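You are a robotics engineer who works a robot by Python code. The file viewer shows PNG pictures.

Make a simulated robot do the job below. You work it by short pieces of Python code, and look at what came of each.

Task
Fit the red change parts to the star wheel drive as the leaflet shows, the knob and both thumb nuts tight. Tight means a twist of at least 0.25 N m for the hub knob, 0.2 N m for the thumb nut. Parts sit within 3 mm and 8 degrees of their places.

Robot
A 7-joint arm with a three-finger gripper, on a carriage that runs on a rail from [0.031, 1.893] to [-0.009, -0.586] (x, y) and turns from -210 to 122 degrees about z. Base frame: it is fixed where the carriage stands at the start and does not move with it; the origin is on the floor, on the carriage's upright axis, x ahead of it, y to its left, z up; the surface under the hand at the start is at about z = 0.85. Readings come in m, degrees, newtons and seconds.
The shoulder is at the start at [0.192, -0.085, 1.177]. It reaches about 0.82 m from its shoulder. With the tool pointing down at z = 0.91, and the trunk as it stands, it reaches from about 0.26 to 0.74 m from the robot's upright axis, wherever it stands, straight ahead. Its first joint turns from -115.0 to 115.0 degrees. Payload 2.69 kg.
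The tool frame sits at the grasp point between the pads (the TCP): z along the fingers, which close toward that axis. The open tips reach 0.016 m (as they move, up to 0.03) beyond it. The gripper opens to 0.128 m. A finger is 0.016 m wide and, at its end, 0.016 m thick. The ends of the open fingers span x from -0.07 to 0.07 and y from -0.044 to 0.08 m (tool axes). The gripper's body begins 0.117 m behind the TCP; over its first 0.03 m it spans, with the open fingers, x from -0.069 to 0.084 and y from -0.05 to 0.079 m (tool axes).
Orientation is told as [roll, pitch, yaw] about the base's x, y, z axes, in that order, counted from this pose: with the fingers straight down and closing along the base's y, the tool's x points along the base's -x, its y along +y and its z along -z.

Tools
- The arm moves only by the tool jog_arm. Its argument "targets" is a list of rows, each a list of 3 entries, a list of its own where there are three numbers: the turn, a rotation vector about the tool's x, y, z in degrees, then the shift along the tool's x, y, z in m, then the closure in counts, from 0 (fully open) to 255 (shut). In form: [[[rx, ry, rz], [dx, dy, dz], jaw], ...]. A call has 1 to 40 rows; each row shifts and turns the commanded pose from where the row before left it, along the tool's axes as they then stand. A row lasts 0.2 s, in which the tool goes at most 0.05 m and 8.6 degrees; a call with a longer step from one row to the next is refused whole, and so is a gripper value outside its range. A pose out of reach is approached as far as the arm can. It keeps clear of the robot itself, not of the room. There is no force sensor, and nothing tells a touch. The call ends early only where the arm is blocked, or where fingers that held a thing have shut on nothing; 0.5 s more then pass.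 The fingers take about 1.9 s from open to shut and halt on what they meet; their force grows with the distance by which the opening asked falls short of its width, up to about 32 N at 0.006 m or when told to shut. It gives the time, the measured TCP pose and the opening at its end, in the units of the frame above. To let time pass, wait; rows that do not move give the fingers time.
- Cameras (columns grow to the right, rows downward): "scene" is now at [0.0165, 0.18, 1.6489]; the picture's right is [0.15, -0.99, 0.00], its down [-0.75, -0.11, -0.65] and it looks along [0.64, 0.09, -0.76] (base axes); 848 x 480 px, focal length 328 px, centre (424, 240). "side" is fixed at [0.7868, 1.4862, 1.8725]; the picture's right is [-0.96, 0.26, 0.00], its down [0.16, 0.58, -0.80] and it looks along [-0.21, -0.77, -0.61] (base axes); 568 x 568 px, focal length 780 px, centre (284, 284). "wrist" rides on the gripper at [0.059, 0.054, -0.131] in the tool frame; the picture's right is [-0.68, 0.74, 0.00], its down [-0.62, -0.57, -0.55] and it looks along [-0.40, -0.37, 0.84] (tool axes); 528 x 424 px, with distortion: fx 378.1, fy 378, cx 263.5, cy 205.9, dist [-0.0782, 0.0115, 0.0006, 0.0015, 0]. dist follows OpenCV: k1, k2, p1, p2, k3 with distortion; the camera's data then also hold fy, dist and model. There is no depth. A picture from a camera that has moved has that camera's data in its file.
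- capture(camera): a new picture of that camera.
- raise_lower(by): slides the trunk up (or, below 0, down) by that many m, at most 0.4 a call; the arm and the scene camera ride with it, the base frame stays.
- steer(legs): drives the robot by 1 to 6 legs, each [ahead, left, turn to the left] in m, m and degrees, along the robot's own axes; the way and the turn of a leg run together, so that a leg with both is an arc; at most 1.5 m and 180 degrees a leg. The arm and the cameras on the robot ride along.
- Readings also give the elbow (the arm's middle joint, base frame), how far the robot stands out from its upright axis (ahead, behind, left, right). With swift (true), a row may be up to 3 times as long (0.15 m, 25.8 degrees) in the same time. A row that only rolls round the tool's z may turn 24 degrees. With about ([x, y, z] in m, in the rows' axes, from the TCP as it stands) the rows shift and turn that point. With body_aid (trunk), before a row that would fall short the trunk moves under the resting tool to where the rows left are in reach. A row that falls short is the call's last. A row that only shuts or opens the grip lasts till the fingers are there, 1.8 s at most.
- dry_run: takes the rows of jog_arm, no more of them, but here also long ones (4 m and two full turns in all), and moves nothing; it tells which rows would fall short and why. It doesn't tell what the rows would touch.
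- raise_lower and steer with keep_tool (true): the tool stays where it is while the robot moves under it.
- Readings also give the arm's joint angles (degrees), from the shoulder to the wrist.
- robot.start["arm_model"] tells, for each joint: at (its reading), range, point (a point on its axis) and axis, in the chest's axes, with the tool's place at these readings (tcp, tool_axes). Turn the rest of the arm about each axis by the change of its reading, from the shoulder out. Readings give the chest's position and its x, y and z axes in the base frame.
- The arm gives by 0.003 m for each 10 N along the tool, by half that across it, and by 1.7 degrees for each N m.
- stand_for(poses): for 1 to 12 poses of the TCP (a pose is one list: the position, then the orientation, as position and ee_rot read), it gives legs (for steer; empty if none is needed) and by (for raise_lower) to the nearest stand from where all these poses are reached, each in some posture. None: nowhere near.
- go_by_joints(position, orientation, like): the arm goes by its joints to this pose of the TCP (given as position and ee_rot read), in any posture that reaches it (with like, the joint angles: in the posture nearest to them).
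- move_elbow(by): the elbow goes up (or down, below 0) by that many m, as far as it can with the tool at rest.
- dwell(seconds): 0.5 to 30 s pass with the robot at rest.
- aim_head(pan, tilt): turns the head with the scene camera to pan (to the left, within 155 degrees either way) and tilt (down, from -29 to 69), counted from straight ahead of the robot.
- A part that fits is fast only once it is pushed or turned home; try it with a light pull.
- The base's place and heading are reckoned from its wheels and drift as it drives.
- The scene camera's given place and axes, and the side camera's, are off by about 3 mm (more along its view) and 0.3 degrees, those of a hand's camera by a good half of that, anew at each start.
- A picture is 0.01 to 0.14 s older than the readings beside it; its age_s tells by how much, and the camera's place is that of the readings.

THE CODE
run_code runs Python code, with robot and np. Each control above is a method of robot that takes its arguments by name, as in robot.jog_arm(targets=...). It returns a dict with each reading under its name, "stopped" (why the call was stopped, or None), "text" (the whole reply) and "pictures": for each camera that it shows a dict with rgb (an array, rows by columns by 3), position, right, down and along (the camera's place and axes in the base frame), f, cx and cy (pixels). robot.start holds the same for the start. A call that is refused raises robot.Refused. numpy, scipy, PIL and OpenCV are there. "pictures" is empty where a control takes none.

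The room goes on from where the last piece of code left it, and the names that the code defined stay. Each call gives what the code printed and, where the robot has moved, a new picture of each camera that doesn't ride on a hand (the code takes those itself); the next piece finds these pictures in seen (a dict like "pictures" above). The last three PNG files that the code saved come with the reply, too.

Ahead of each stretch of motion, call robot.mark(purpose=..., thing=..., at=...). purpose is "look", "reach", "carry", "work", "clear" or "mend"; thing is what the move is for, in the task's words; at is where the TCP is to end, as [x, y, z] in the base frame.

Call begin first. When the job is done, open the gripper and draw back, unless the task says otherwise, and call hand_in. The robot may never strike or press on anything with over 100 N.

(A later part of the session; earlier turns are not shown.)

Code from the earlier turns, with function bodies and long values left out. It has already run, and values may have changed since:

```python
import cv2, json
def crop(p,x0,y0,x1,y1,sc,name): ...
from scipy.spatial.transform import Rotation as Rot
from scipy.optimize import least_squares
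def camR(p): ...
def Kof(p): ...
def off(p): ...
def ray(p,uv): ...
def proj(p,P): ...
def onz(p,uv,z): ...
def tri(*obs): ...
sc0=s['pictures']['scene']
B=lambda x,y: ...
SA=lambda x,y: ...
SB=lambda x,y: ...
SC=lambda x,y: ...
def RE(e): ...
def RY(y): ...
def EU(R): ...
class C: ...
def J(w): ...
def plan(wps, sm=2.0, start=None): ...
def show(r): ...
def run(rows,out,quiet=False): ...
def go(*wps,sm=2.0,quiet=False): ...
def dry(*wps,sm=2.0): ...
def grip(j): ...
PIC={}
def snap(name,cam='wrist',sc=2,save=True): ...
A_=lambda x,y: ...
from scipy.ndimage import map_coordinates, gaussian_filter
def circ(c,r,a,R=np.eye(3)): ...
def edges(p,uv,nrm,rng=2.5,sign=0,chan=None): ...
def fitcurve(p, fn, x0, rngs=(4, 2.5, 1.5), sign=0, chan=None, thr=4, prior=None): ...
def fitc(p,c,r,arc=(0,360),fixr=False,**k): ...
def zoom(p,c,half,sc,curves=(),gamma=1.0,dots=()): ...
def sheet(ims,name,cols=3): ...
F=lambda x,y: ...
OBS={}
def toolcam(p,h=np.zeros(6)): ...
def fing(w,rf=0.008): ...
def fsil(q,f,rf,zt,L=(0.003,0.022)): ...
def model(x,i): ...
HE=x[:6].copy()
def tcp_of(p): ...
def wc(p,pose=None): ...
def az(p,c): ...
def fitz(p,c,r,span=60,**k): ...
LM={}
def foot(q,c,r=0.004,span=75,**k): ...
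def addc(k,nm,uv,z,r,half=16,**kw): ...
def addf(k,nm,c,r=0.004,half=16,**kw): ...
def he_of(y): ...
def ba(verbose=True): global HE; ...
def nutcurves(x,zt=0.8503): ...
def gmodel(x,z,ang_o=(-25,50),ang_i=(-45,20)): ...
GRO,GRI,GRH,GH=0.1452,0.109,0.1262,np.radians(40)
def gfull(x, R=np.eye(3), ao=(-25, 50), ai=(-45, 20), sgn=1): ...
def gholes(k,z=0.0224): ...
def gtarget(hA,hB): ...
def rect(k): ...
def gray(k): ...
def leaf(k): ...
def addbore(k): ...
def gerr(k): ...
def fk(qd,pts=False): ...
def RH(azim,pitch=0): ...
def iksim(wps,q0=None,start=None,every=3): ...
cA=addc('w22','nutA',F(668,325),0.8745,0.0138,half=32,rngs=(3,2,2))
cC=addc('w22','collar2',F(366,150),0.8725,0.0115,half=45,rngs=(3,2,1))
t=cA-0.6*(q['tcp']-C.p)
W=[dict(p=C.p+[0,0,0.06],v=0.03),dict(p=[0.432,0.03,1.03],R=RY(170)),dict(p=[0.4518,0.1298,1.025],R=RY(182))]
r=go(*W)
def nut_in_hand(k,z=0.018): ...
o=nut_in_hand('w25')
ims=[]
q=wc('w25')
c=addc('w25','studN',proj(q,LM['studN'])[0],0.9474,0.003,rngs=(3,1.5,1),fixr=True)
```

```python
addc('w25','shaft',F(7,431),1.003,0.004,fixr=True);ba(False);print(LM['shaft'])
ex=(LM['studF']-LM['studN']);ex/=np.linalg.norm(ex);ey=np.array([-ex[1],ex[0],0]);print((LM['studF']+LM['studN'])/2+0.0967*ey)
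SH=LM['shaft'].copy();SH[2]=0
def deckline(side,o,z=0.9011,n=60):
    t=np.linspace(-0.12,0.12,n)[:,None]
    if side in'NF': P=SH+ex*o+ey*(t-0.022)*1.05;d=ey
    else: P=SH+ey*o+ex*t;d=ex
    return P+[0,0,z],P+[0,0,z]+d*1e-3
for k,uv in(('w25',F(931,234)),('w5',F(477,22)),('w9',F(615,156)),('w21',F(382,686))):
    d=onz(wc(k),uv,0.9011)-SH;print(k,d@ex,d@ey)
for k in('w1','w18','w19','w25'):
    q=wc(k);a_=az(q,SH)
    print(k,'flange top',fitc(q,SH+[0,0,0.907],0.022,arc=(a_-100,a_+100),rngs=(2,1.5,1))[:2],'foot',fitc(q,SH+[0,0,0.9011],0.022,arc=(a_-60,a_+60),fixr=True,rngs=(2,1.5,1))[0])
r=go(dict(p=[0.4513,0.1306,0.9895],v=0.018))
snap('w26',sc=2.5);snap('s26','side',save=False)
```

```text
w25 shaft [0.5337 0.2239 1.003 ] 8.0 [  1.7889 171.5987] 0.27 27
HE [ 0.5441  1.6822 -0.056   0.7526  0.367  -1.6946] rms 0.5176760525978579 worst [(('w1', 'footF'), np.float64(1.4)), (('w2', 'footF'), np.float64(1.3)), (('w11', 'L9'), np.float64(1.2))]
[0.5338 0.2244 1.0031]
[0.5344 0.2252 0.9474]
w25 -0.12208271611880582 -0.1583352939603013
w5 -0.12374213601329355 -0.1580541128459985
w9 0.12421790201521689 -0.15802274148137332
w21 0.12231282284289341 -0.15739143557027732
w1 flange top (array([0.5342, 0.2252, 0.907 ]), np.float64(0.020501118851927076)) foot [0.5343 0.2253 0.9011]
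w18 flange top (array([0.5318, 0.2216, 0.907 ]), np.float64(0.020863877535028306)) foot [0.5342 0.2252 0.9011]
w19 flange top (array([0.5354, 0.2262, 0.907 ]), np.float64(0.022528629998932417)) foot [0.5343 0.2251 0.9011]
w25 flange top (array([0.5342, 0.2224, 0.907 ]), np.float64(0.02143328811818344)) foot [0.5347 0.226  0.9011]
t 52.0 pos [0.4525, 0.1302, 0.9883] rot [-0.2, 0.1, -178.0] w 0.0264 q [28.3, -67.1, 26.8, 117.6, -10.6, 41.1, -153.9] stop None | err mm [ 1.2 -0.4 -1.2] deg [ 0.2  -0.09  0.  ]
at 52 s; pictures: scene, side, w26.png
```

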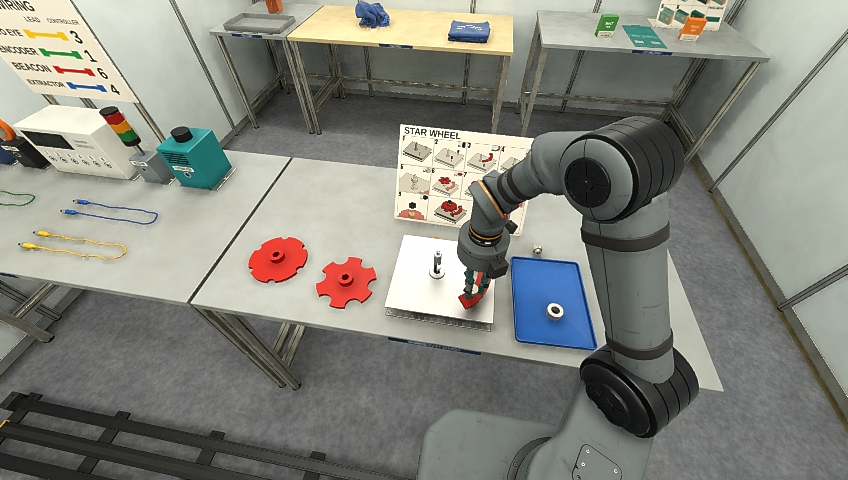

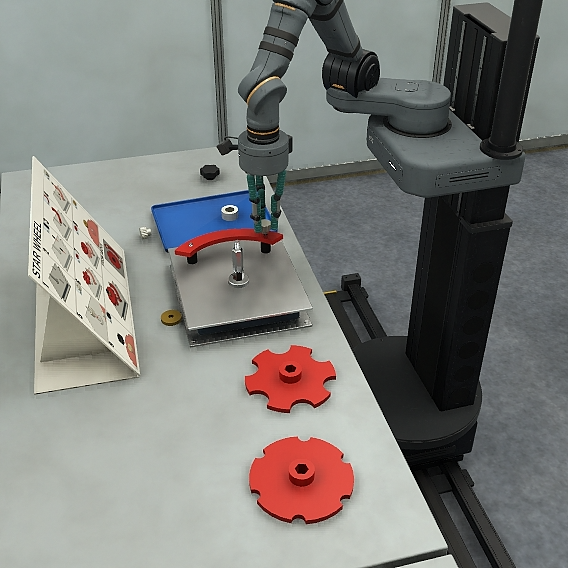

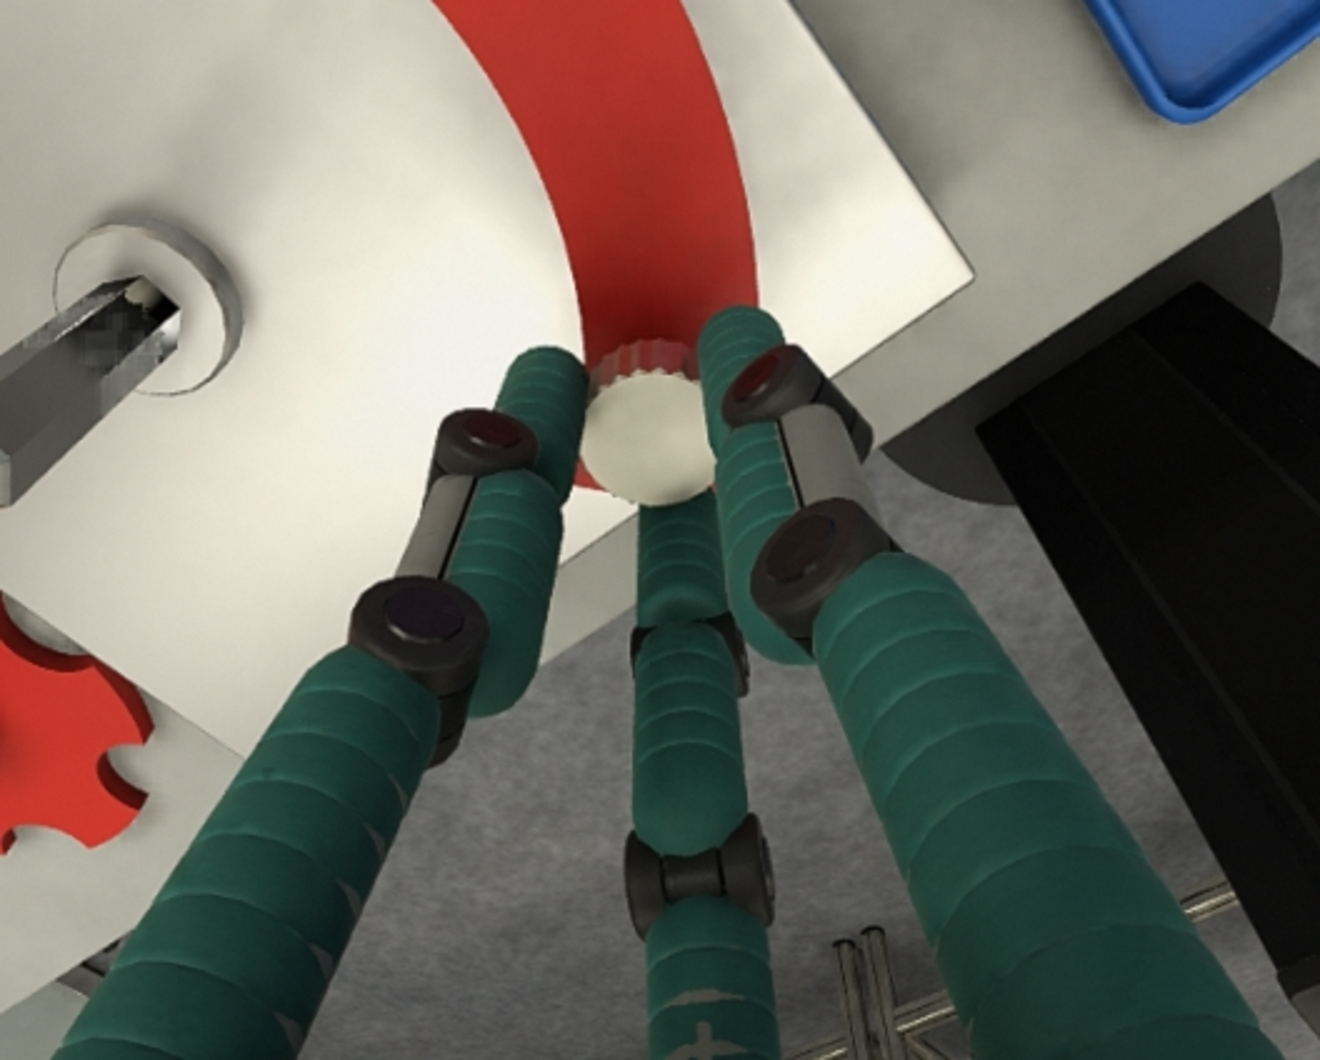

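```python
SH=np.array([0.5343,0.2252,0])
def emodel(q,guide=True):
    o=[deckline('N',-0.1235),deckline('F',0.1235),deckline('R',-0.159),deckline('L',0.1165)]
    a=np.radians(az(q,SH)+np.linspace(-70,70,40));o.append((circ(SH+[0,0,0.9011],0.022,a),circ(SH+[0,0,0.9011],0.022,a+.01)))
    if guide:
        a=np.radians(-91+np.linspace(-52,52,70))
        for r_ in(GRO,GRI): o.append((circ(SH+[0,0,0.941],r_,a),circ(SH+[0,0,0.941],r_,a+.001)))
    return np.concatenate([a for a,b in o]),np.concatenate([b for a,b in o])
def fmask(p):
    a=np.asarray(p['rgb']).astype(int);m=((a[...,1]-a[...,0]>14)&(a[...,1]>a[...,2]))|(a.max(2)<75)&(np.abs(a[...,0]-a[...,1])<12)
    return cv2.dilate(m.astype(np.uint8),np.ones((7,7)))>0
def emeas(q,P,Q,rg):
    c=(P-q['position'])@camR(q).T;uv=proj(q,P);t=proj(q,Q)-uv;t/=np.linalg.norm(t,axis=1)[:,None];n=np.stack([-t[:,1],t[:,0]],1)
    e,g=edges(q,uv,n,rg);m=(g>8)&(c[:,2]>0)&(np.hypot(c[:,0],c[:,1])<1.1*c[:,2]);fm=fmask(q)
    m&=~fm[np.clip(uv[:,1].astype(int),0,423),np.clip(uv[:,0].astype(int),0,527)];return e,n,m
def learn(k,guide=True):
    q=wc(k);P,Q=emodel(q,guide);e,n,m=emeas(q,P,Q,3);P2=np.array([onz(q,u,p_[2]) for u,p_ in zip(e[m],P[m])]);return P2,P2+(Q-P)[m]
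def locate(k,M,draw=None):
    t0,R0_=tcp_of(PIC[k]);x=np.zeros(6);ps=lambda x:(t0+x[:3],Rot.from_rotvec(x[3:]).as_matrix()@R0_)
    for rg in(4,2,1.5):
        e,n,m=emeas(wc(k,ps(x)),*M,rg)
        res=least_squares(lambda y:np.r_[((proj(wc(k,ps(y)),M[0])-e)*n).sum(1)[m],y[:3]/0.0006*.3,y[3:]/0.0012*.3],x,loss='soft_l1',f_scale=0.3,x_scale=1e-3);x=res.x
    PIC[k]['pose']=ps(x);print(k,'tcp',ps(x)[0],'vs cmd',np.round((ps(x)[0]-PIC[k]['cmd'][0])*1e3,2),'corr',np.round(x*1e3,1),'res',round(np.median(abs(res.fun)),2),m.sum())
    if draw: zoom(wc(k),(264,264),264,2,[M[0][m]]).save(draw)
    return ps(x)
M25=learn('w25');t,R=locate('w26',M25,'a.png');o=nut_in_hand('w26');held=o[0]+[0,0,0.022];d=LM['studN']-t-R@held;print(d)
```

```text
w26 tcp [0.4531 0.1302 0.9898] vs cmd [ 1.77 -0.41  0.27] corr [ 0.3  0.1  1.   2.1 -3.5 -0.2] res 0.12 122
w26 nut (array([-0.0004, -0.0003,  0.018 ]), np.float64(0.013857616754307047), array([262.1119, 176.3037]), np.float64(0.11), 61)
[-0.0013 -0.0008 -0.0023]
at 52 s; pictures: a.png
```

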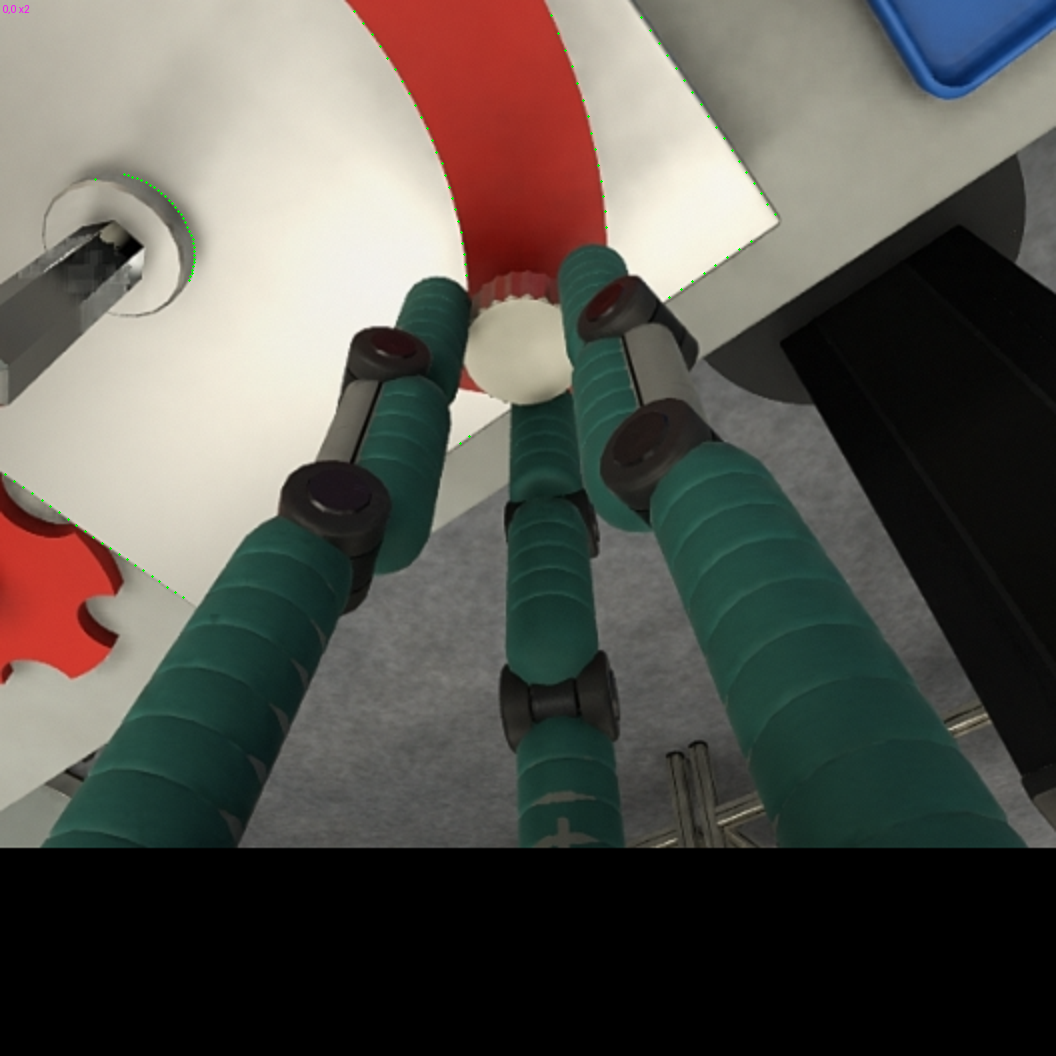

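```python
M25n=learn('w25',False);t,R=locate('w26',M25n);d2=LM['studN']-t-R@held;print(d2,wc('w25')['tcp']-PIC['w25']['cmd'][0],LM['studN']-wc('w25')['tcp']-wc('w25')['R']@held)
d=0.3*d+0.7*d2
M26=learn('w26',False)
r=go(dict(p=C.p+[d[0],d[1],-0.001],v=0.003),dict(p=C.p+[d[0],d[1],-0.0055],v=0.003),sm=1)
snap('w27',save=False);locate('w27',M26);nut_in_hand('w27');print(fk(r['joint angles'])[0]-C.p,fk(PIC['w26']['read']['joint angles'])[0]-PIC['w26']['cmd'][0])
snap('s27','side',save=False);sheet([zoom(PIC['s26'],(265,230),22,16),zoom(PIC['s27'],(265,230),22,16)],'a.png')
```

```text
w26 tcp [0.4534 0.1303 0.9899] vs cmd [ 2.15 -0.33  0.38] corr [ 0.7  0.1  1.1  1.5 -0.5  0.7] res 0.12 84
[-0.0015 -0.0008 -0.0024] [ 0.0008 -0.0011  0.001 ] [-0.0007  0.0008 -0.0385]
t 52.9 pos [0.4492, 0.1304, 0.9875] rot [-0.2, 0.2, -178.1] w 0.0264 q [28.6, -67.7, 26.7, 118.4, -10.3, 40.0, -153.1] stop None | err mm [-0.6  0.6  3.5] deg [ 0.21 -0.19 -0.1 ]
w27 tcp [0.4501 0.1298 0.9877] vs cmd [ 0.22 -0.05  3.68] corr [ 0.5 -0.4  0.1  1.8 -0.6  1. ] res 0.11 80
w27 nut (array([-0.0004, -0.0004,  0.018 ]), np.float64(0.013817701754246462), array([262.0781, 176.4043]), np.float64(0.12), 60)
[0.     0.0003 0.0021] [ 0.0011 -0.0003 -0.0017]
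at 53 s; pictures: scene, side, a.png
```

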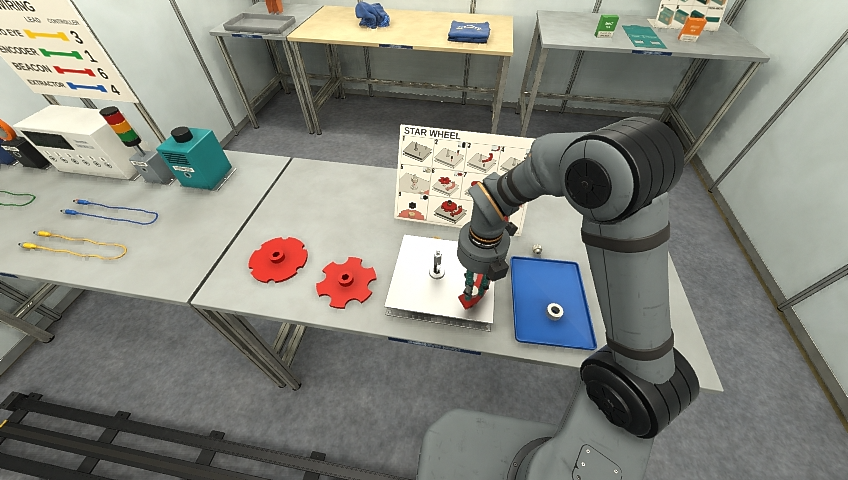

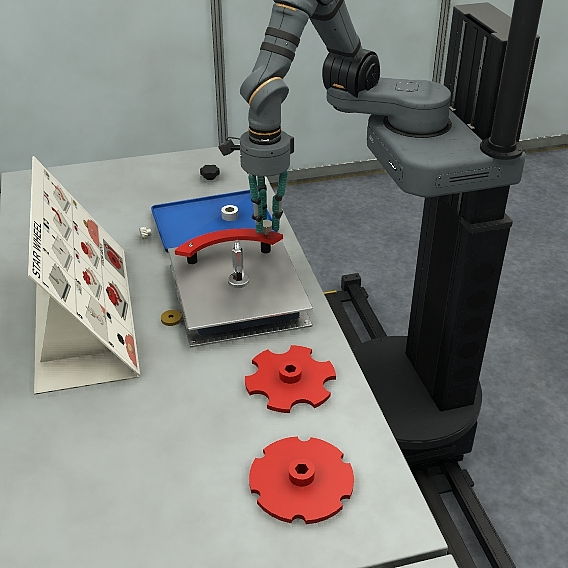

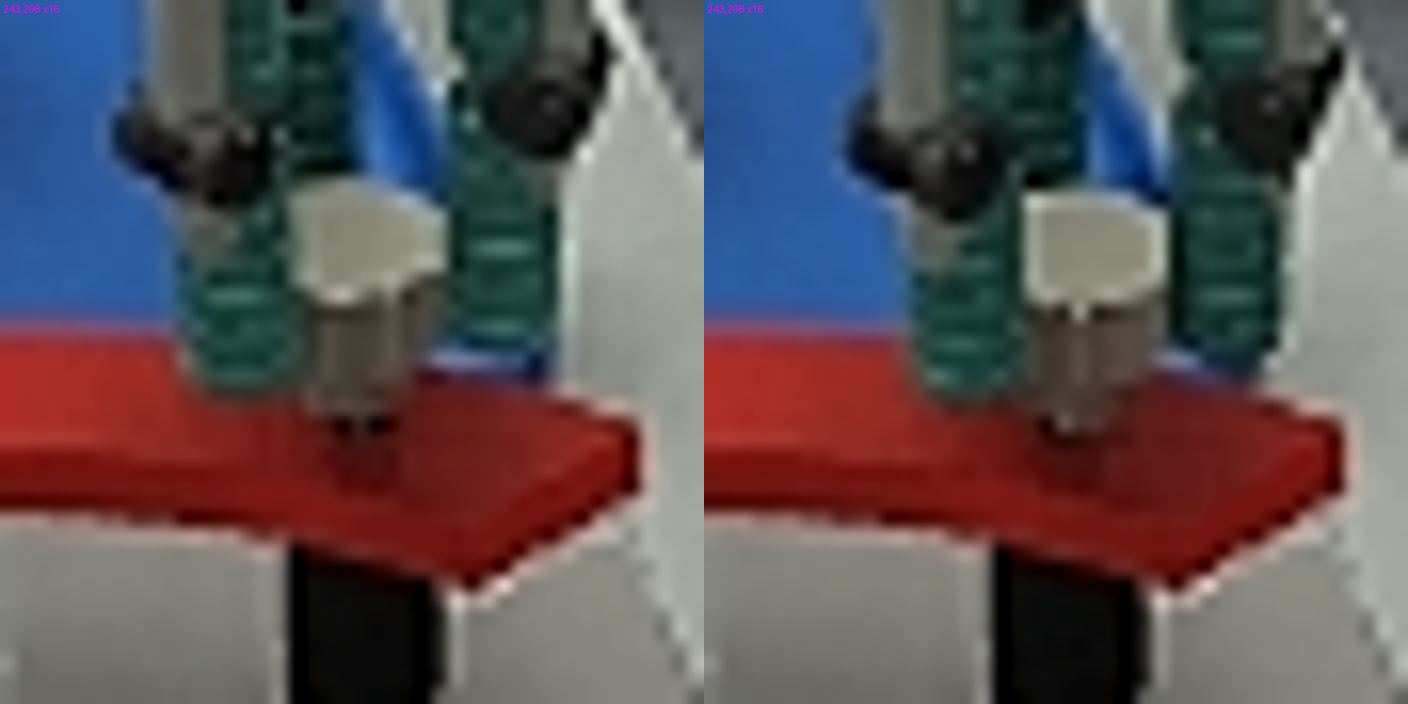

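```python
def twist(deg,to=None,j=None,step=24,quiet=False):
    n=int(np.ceil(abs(deg)/step-1e-9));to=C.p if to is None else np.array(to,float);rows=[];out=[];p,R=C.p,C.R
    for i in range(1,n+1):
        p2=C.p+(to-C.p)*i/n;R2=C.R@Rot.from_rotvec([0,0,np.radians(deg*i/n)]).as_matrix();jj=C.j if j is None else j
        rows.append([[0,0,round(deg/n,5)],[round(float(x),7) for x in R.T@(p2-p)],int(jj)]);out.append((p2,R2,jj));p,R=p2,R2
    return run(rows,out,quiet)
robot.mark(purpose='work',thing='first thumb nut',at=[0.4515,0.1298,0.981])
r=go(dict(p=[0.4513,0.1298,0.9858],R=RY(166)),sm=1)
snap('w28',save=False);t,R=locate('w28',M26);nut_in_hand('w28');print(LM['studN']-t-R@held,fk(r['joint angles'])[0]-C.p)
```

```text
t 54.0 pos [0.4512, 0.1292, 0.9853] rot [0.0, -0.1, 166.0] w 0.0264 q [27.8, -66.5, 27.1, 118.2, -10.1, 40.2, -137.9] stop None | err mm [-0.1 -0.6 -0.5] deg [0.02 0.1  0.  ]
w28 tcp [0.4518 0.13   0.9853] vs cmd [ 0.54  0.18 -0.52] corr [ 0.3  0.8  0.   1.6 -0.6  3.1] res 0.12 63
w28 nut (array([-0.0005, -0.0004,  0.018 ]), np.float64(0.013629958803505848), array([262.2175, 176.5166]), np.float64(0.11), 59)
[ 0.0001 -0.0006  0.0022] [ 0.      0.0005 -0.0014]
at 54 s; pictures: scene, side
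```

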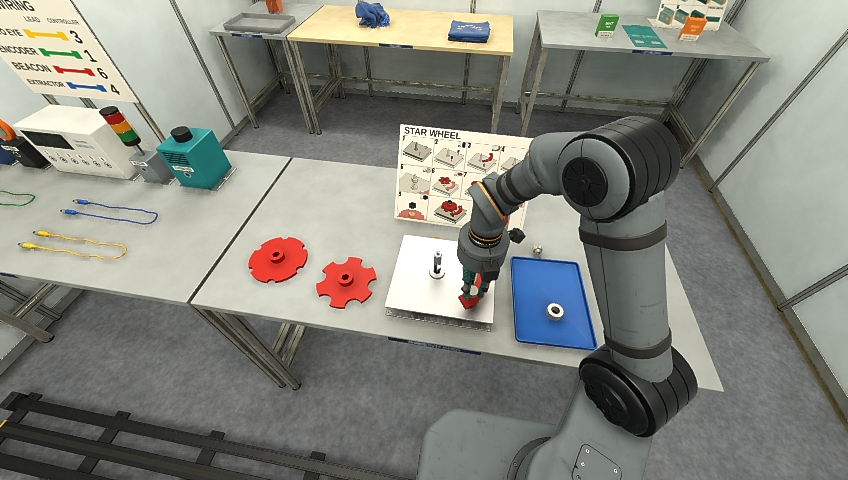

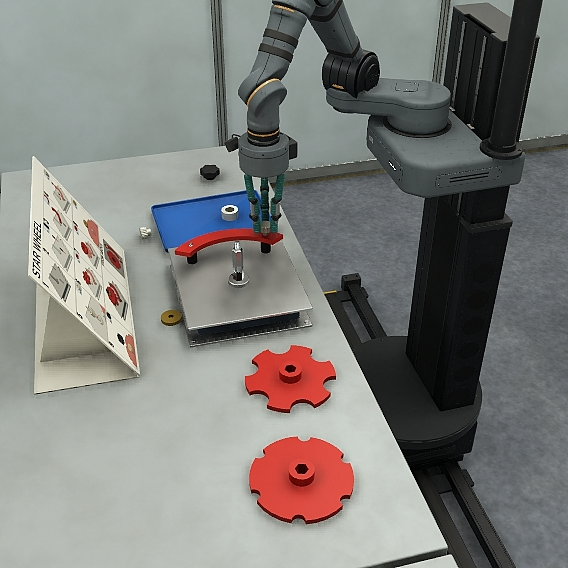

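```python
def ridge(k,z=0.018,c=(-0.0004,-0.0004),r_=0.0139):
    q=toolcam(PIC[k],HE);a=np.radians(np.linspace(0,85,171));uv=proj(q,circ([c[0],c[1],z+0.001],r_,a))-0.5
    v=map_coordinates(np.asarray(q['rgb'],float)[...,1],[uv[:,1],uv[:,0]],order=1);v=(v-np.polyval(np.polyfit(a,v,3),a))*np.hanning(len(a))
    o=[(abs((v*np.exp(-1j*n*a)).sum()),n) for n in range(16,32)];f=(v*np.exp(-1j*24*a)).sum()
    return max(o)[1],round(abs(f)),round(-np.degrees(np.angle(f))/24,1)
def stat(k,z=0.018):
    p=snap(k,save=False);t,R=tcp_of(p);print('  ',k,'z',round(t[2],4),'fkz',round(fk(C.r['joint angles'])[0][2]+C.r['chest position'][2]-1.1963,4),'xy',np.round((t-C.p)[:2]*1e3,1),'lag',round(np.degrees(Rot.from_matrix(R@C.R.T).as_rotvec()[2]),2),'j7',C.r['joint angles'][6],'w',C.r['gripper_width'],'ridge',ridge(k,z),C.r['stopped'])
    return np.degrees(Rot.from_matrix(R@C.R.T).as_rotvec()[2])
print(ridge('w26'),ridge('w28'))
for i,z in enumerate((0.9835,0.983,0.9825)):
    twist(96,[0.4513,0.1296,z],quiet=True)
    if stat('n%d'%i)>0.6: break
sheet([zoom(PIC[k],(262,170),45,7) for k in('w28','n0','n1','n2') if k in PIC],'a.png',2)
```

```text
(23, 1028, np.float64(0.3)) (23, 1725, np.float64(0.8))
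   n0 z 0.9847 fkz 0.9848 xy [ 0.2 -0.4] lag 0.02 j7 -41.7 w 0.0264 ridge (24, 1745, np.float64(0.9)) None
   n1 z 0.9849 fkz 0.9843 xy [0.2 0.1] lag -0.13 j7 54.4 w 0.0264 ridge (24, 1831, np.float64(0.8)) None
   n2 z 0.9847 fkz 0.9843 xy [-0.5  0.8] lag 0.16 j7 148.6 w 0.0264 ridge (24, 1417, np.float64(0.5)) None
at 58 s; pictures: scene, side, a.png
```

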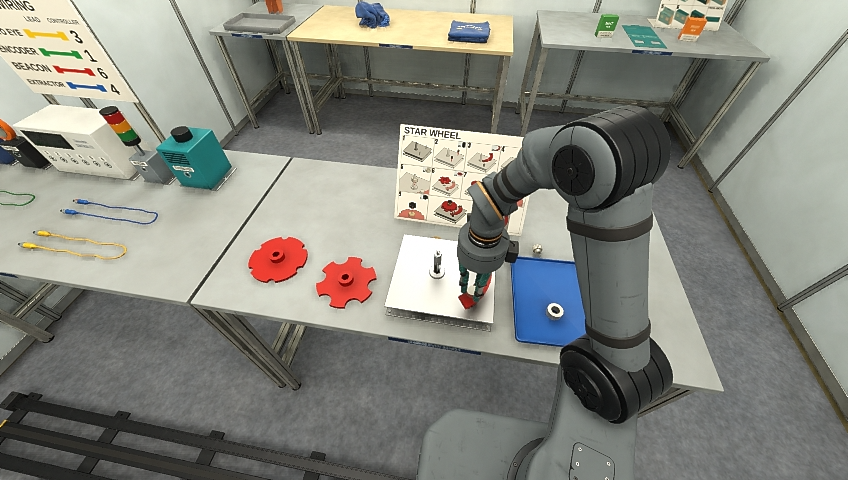

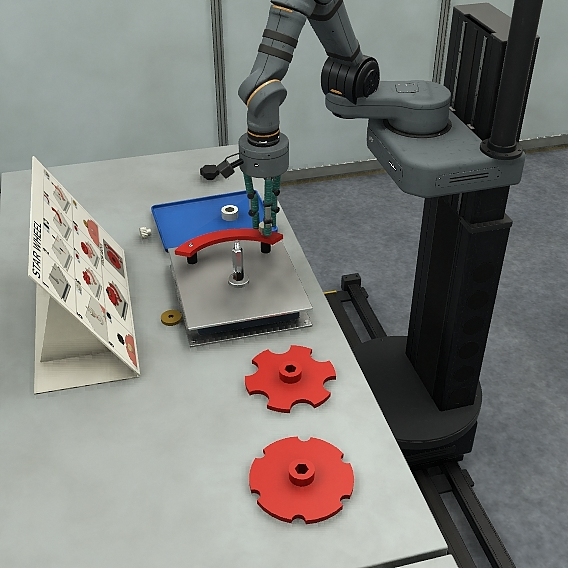

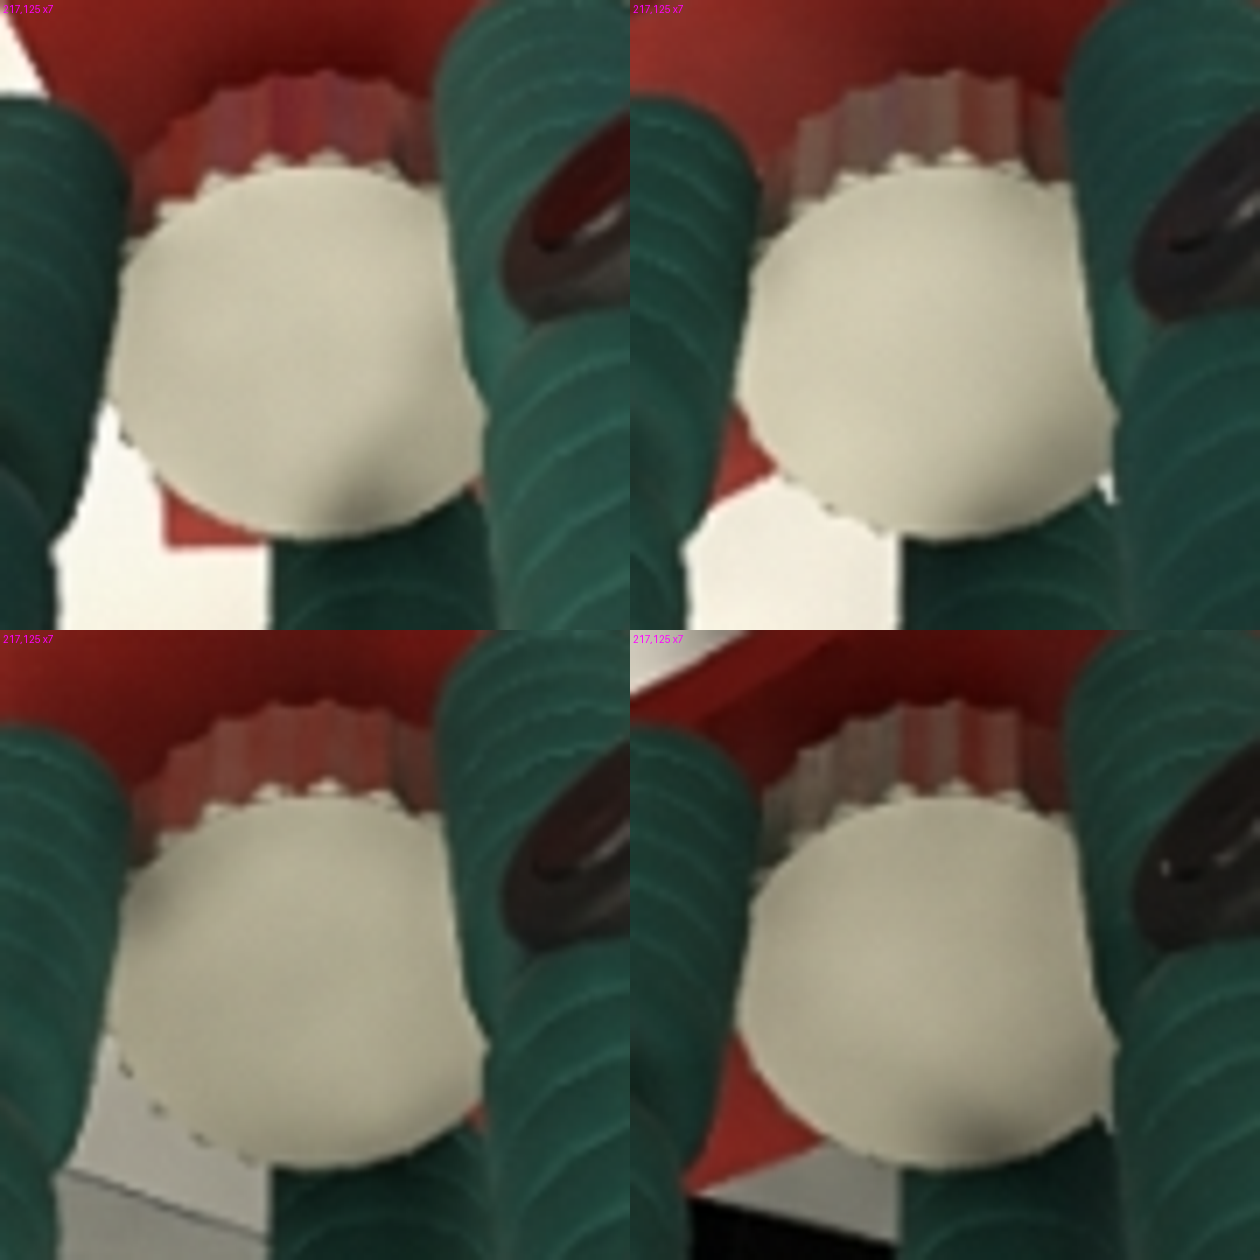

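```python
grip(J(0.038))
twist(-312,[0.4515,0.1297,0.9825])
snap('n3',save=False);t,R=locate('n3',M26);q=wc('n3')
def nut_top(k,st,z0=0.966):
    q=wc(k);c=LM[st];a=np.radians(az(q,c)+np.linspace(100,260,50));o=fitcurve(q,lambda x:(circ([c[0]+x[1]*np.sin(a[25]),c[1]-x[1]*np.cos(a[25]),x[0]],0.0137,a),circ([c[0]+x[1]*np.sin(a[25]),c[1]-x[1]*np.cos(a[25]),x[0]],0.0137,a+.01)),[z0,0],rngs=(5,2,1.5));print(k,'nut top z, lateral',o);return o[0][0]
nut_top('w28','studN');nut_top('n3','studN')
sheet([zoom(PIC[k],(262,170),60,6) for k in('w28','n3')],'a.png',2)
```

```text
t 58.1 pos [0.4515, 0.1293, 0.9843] rot [-0.1, -0.1, -121.9] w 0.0382 q [17.6, -53.9, 24.2, 124.7, -9.3, 36.3, 148.8] stop None | err mm [ 0.2 -0.3  1.8] deg [-0.03  0.14  0.1 ]
t 61.2 pos [0.4503, 0.1291, 0.9851] rot [-0.3, -0.1, -169.8] w 0.0382 q [28.6, -67.2, 27.6, 117.6, -10.2, 40.4, -162.2] stop None | err mm [-1.2 -0.6  2.6] deg [0.28 0.15 0.2 ]
n3 tcp [0.453  0.1304 0.9844] vs cmd [1.5  0.74 1.92] corr [ 1.6  0.8 -0.1  0.  -0.4  0.3] res 0.11 67
w28 nut top z, lateral (array([0.9681, 0.0001]), np.float64(0.11031188398696856), 43)
n3 nut top z, lateral (array([0.9672, 0.0001]), np.float64(0.12382318795126246), 50)
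at 61 s; pictures: scene, side, a.png
```

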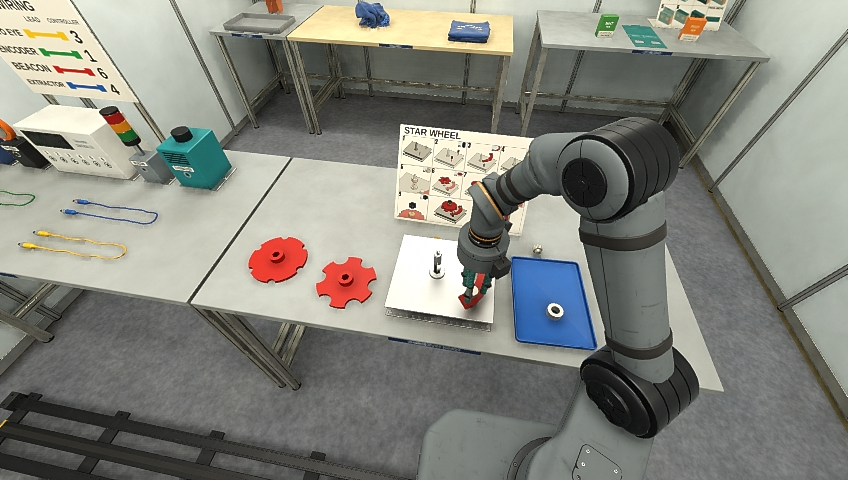

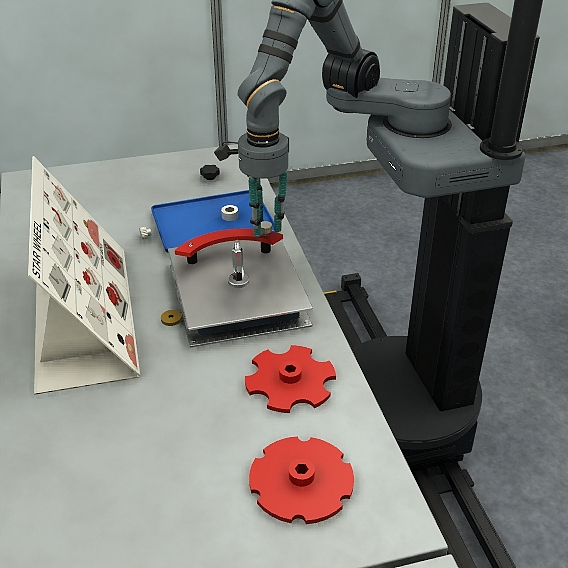

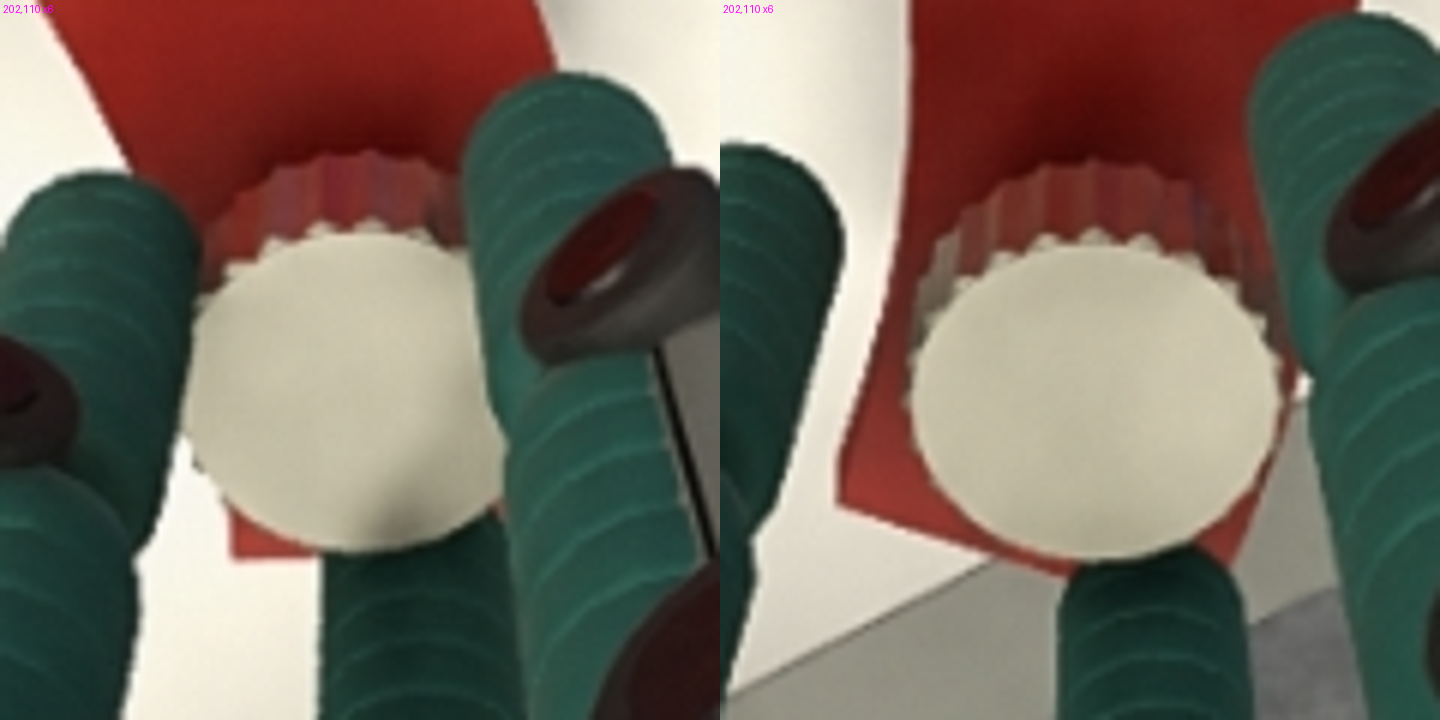

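```python
def dphi(a,b,per=15): return (a-b+per/2)%per-per/2
def stroke(tag,xy,z0,parts=(162,162),pitch=0.00125,jg=J(0.023),zt=0.017):
    grip_r=run([[[0,0,0],[0,0,0],int(jg)]],[(C.p,C.R,jg)],quiet=True)
    stat(tag+'g',zt);ph=ridge(tag+'g',zt)[2];tot=0
    for i,dg in enumerate(parts):
        tot+=dg;twist(dg,[xy[0],xy[1],z0-0.0005-pitch*tot/360],quiet=True);lag=stat(tag+str(i),zt)
        if lag>0.6 or abs(dphi(ridge(tag+str(i),zt)[2],ph))>1.5 or C.r['stopped']: return True,tot
    return False,tot
tight,tot=stroke('a',(0.4513,0.1296),0.9825);print(tight,tot)
if not tight:
    grip(J(0.038));twist(-tot,[0.4513,0.1296,0.981]);snap('n4',save=False);locate('n4',M26);nut_top('n4','studN')
sheet([zoom(PIC[k],(262,170),45,7) for k in('ag','a0','a1','n4') if k in PIC],'a.png',2)
```

```text
ag z 0.9844 fkz 0.9841 xy [-1.2  0.2] lag 0.25 j7 -162.1 w 0.0265 ridge (23, 1581, np.float64(-1.6)) None
   a0 z 0.9836 fkz 0.9829 xy [ 0.1 -0.3] lag -0.02 j7 0.4 w 0.0265 ridge (24, 2110, np.float64(-2.0)) None
   a1 z 0.9829 fkz 0.9826 xy [ 0.3 -0.4] lag -0.33 j7 161.4 w 0.0265 ridge (24, 1309, np.float64(-2.3)) None
False 324
t 66.2 pos [0.4517, 0.129, 0.9819] rot [0.0, 0.2, -133.8] w 0.0376 q [18.5, -55.0, 24.6, 124.6, -9.0, 35.6, 161.1] stop None | err mm [ 0.4 -0.6  1. ] deg [ 0.14 -0.14  0.2 ]
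t 69.4 pos [0.452, 0.129, 0.9814] rot [-0.3, -0.1, -169.9] w 0.0379 q [29.3, -68.1, 28.2, 117.3, -9.9, 40.0, -162.0] stop None | err mm [ 0.7 -0.6  0.4] deg [0.28 0.15 0.1 ]
n4 tcp [0.4526 0.1298 0.9815] vs cmd [1.27 0.21 0.47] corr [ 0.4  0.5  0.3  1.   0.2 -7.7] res 0.12 69
n4 nut top z, lateral (array([0.966 , 0.0002]), np.float64(0.11962869644077649), 50)
at 69 s; pictures: scene, side, a.png
```

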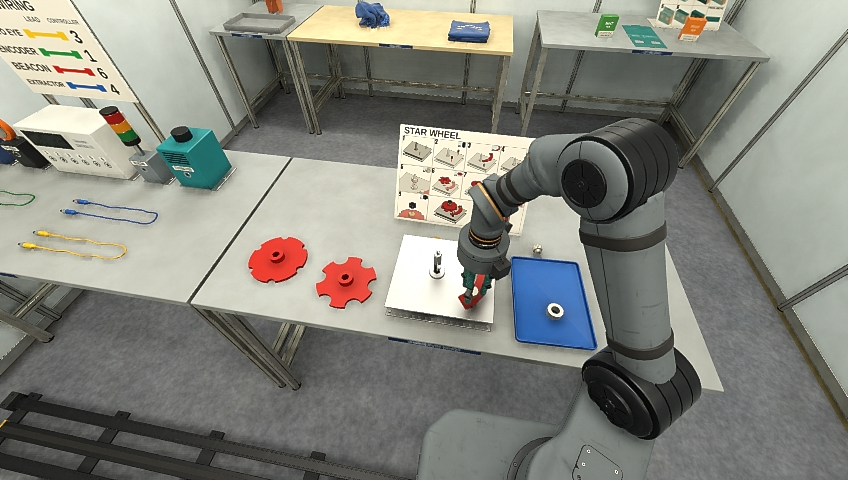

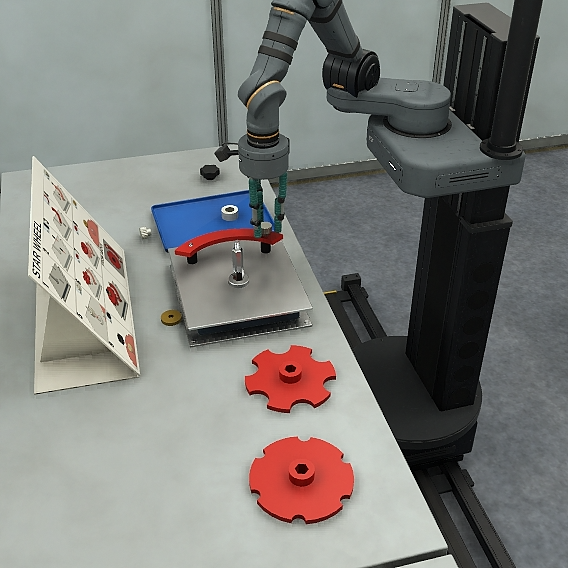

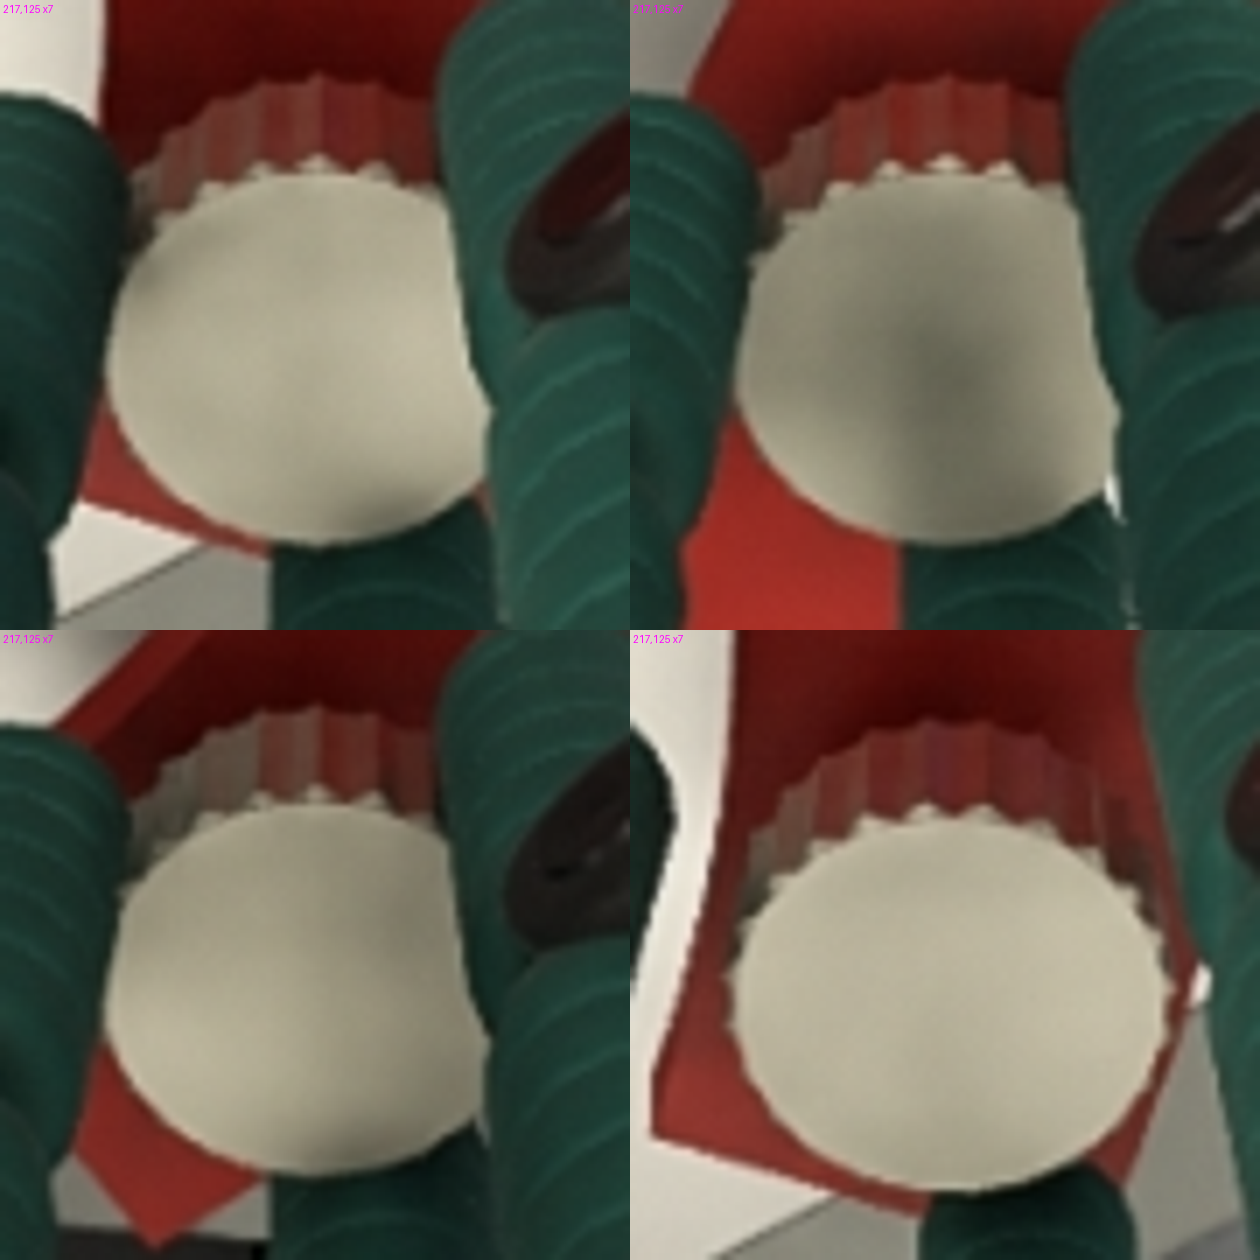

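```python
ks=[]
for tag,z in(('b',0.981),('c',0.980)):
    tight,tot=stroke(tag,(0.4513,0.1296),z,zt=0.016);print(tight,tot);ks+=[tag+'g',tag+'0',tag+'1']
    if tight: break
    grip(J(0.038));twist(-tot,[0.4513,0.1296,z-0.001]);snap(tag+'o',save=False);locate(tag+'o',M26);nut_top(tag+'o','studN')
sheet([zoom(PIC[k],(262,170),45,5) for k in ks if k in PIC],'a.png',3)
```

```text
bg z 0.9812 fkz 0.9813 xy [ 0.6 -0.4] lag 0.02 j7 -162.0 w 0.0268 ridge (23, 999, np.float64(7.4)) None
   b0 z 0.981 fkz 0.9805 xy [ 0.2 -0. ] lag -0.23 j7 0.8 w 0.0268 ridge (23, 1587, np.float64(7.5)) None
   b1 z 0.9801 fkz 0.9797 xy [0.2 0.2] lag -0.32 j7 161.6 w 0.0268 ridge (24, 953, np.float64(6.9)) None
False 324
t 74.7 pos [0.4508, 0.1291, 0.9785] rot [0.0, 0.1, -133.9] w 0.0376 q [18.5, -55.0, 24.9, 124.7, -8.9, 35.0, 161.4] stop None | err mm [-0.5 -0.5 -0.9] deg [ 0.07 -0.07  0.1 ]
t 78.0 pos [0.4509, 0.1292, 0.9788] rot [-0.3, -0.1, -169.9] w 0.0376 q [29.4, -68.2, 28.5, 117.4, -9.8, 39.5, -161.8] stop None | err mm [-0.4 -0.4 -1.2] deg [0.28 0.15 0.1 ]
bo tcp [0.4522 0.1297 0.9795] vs cmd [ 0.89  0.15 -0.46] corr [ 1.4 -0.4  0.2  1.9 -0.1  0.4] res 0.1 72
bo nut top z, lateral (array([0.965 , 0.0001]), np.float64(0.11525917364911016), 50)
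   cg z 0.9793 fkz 0.979 xy [-0.5  0.5] lag 0.08 j7 -161.8 w 0.0264 ridge (22, 315, np.float64(1.0)) None
   c0 z 0.9783 fkz 0.9788 xy [-0.4 -0.3] lag -0.06 j7 0.1 w 0.0268 ridge (22, 370, np.float64(0.9)) None
   c1 z 0.9776 fkz 0.978 xy [0.1 0.3] lag -0.17 j7 162.2 w 0.0268 ridge (21, 309, np.float64(-0.2)) None
False 324
t 83.3 pos [0.4513, 0.1304, 0.9776] rot [0.1, 0.3, -133.8] w 0.0377 q [19.2, -55.9, 25.6, 124.5, -8.9, 34.4, 161.8] stop None | err mm [ 0.   0.8 -0.8] deg [ 0.15 -0.28  0.2 ]
t 86.6 pos [0.4514, 0.1308, 0.9774] rot [0.0, 0.0, -169.6] w 0.0377 q [28.4, -67.4, 28.7, 118.1, -9.9, 38.5, -161.4] stop None | err mm [ 0.1  1.2 -1.6] deg [0.  0.  0.4]
co tcp [0.4525 0.1306 0.9771] vs cmd [ 1.21  1.05 -1.94] corr [ 1.6 -0.2 -0.2  1.1  0.  -0.3] res 0.11 67
co nut top z, lateral (array([0.9638, 0.0001]), np.float64(0.12375233605024404), 50)
at 87 s; pictures: scene, side, a.png
```

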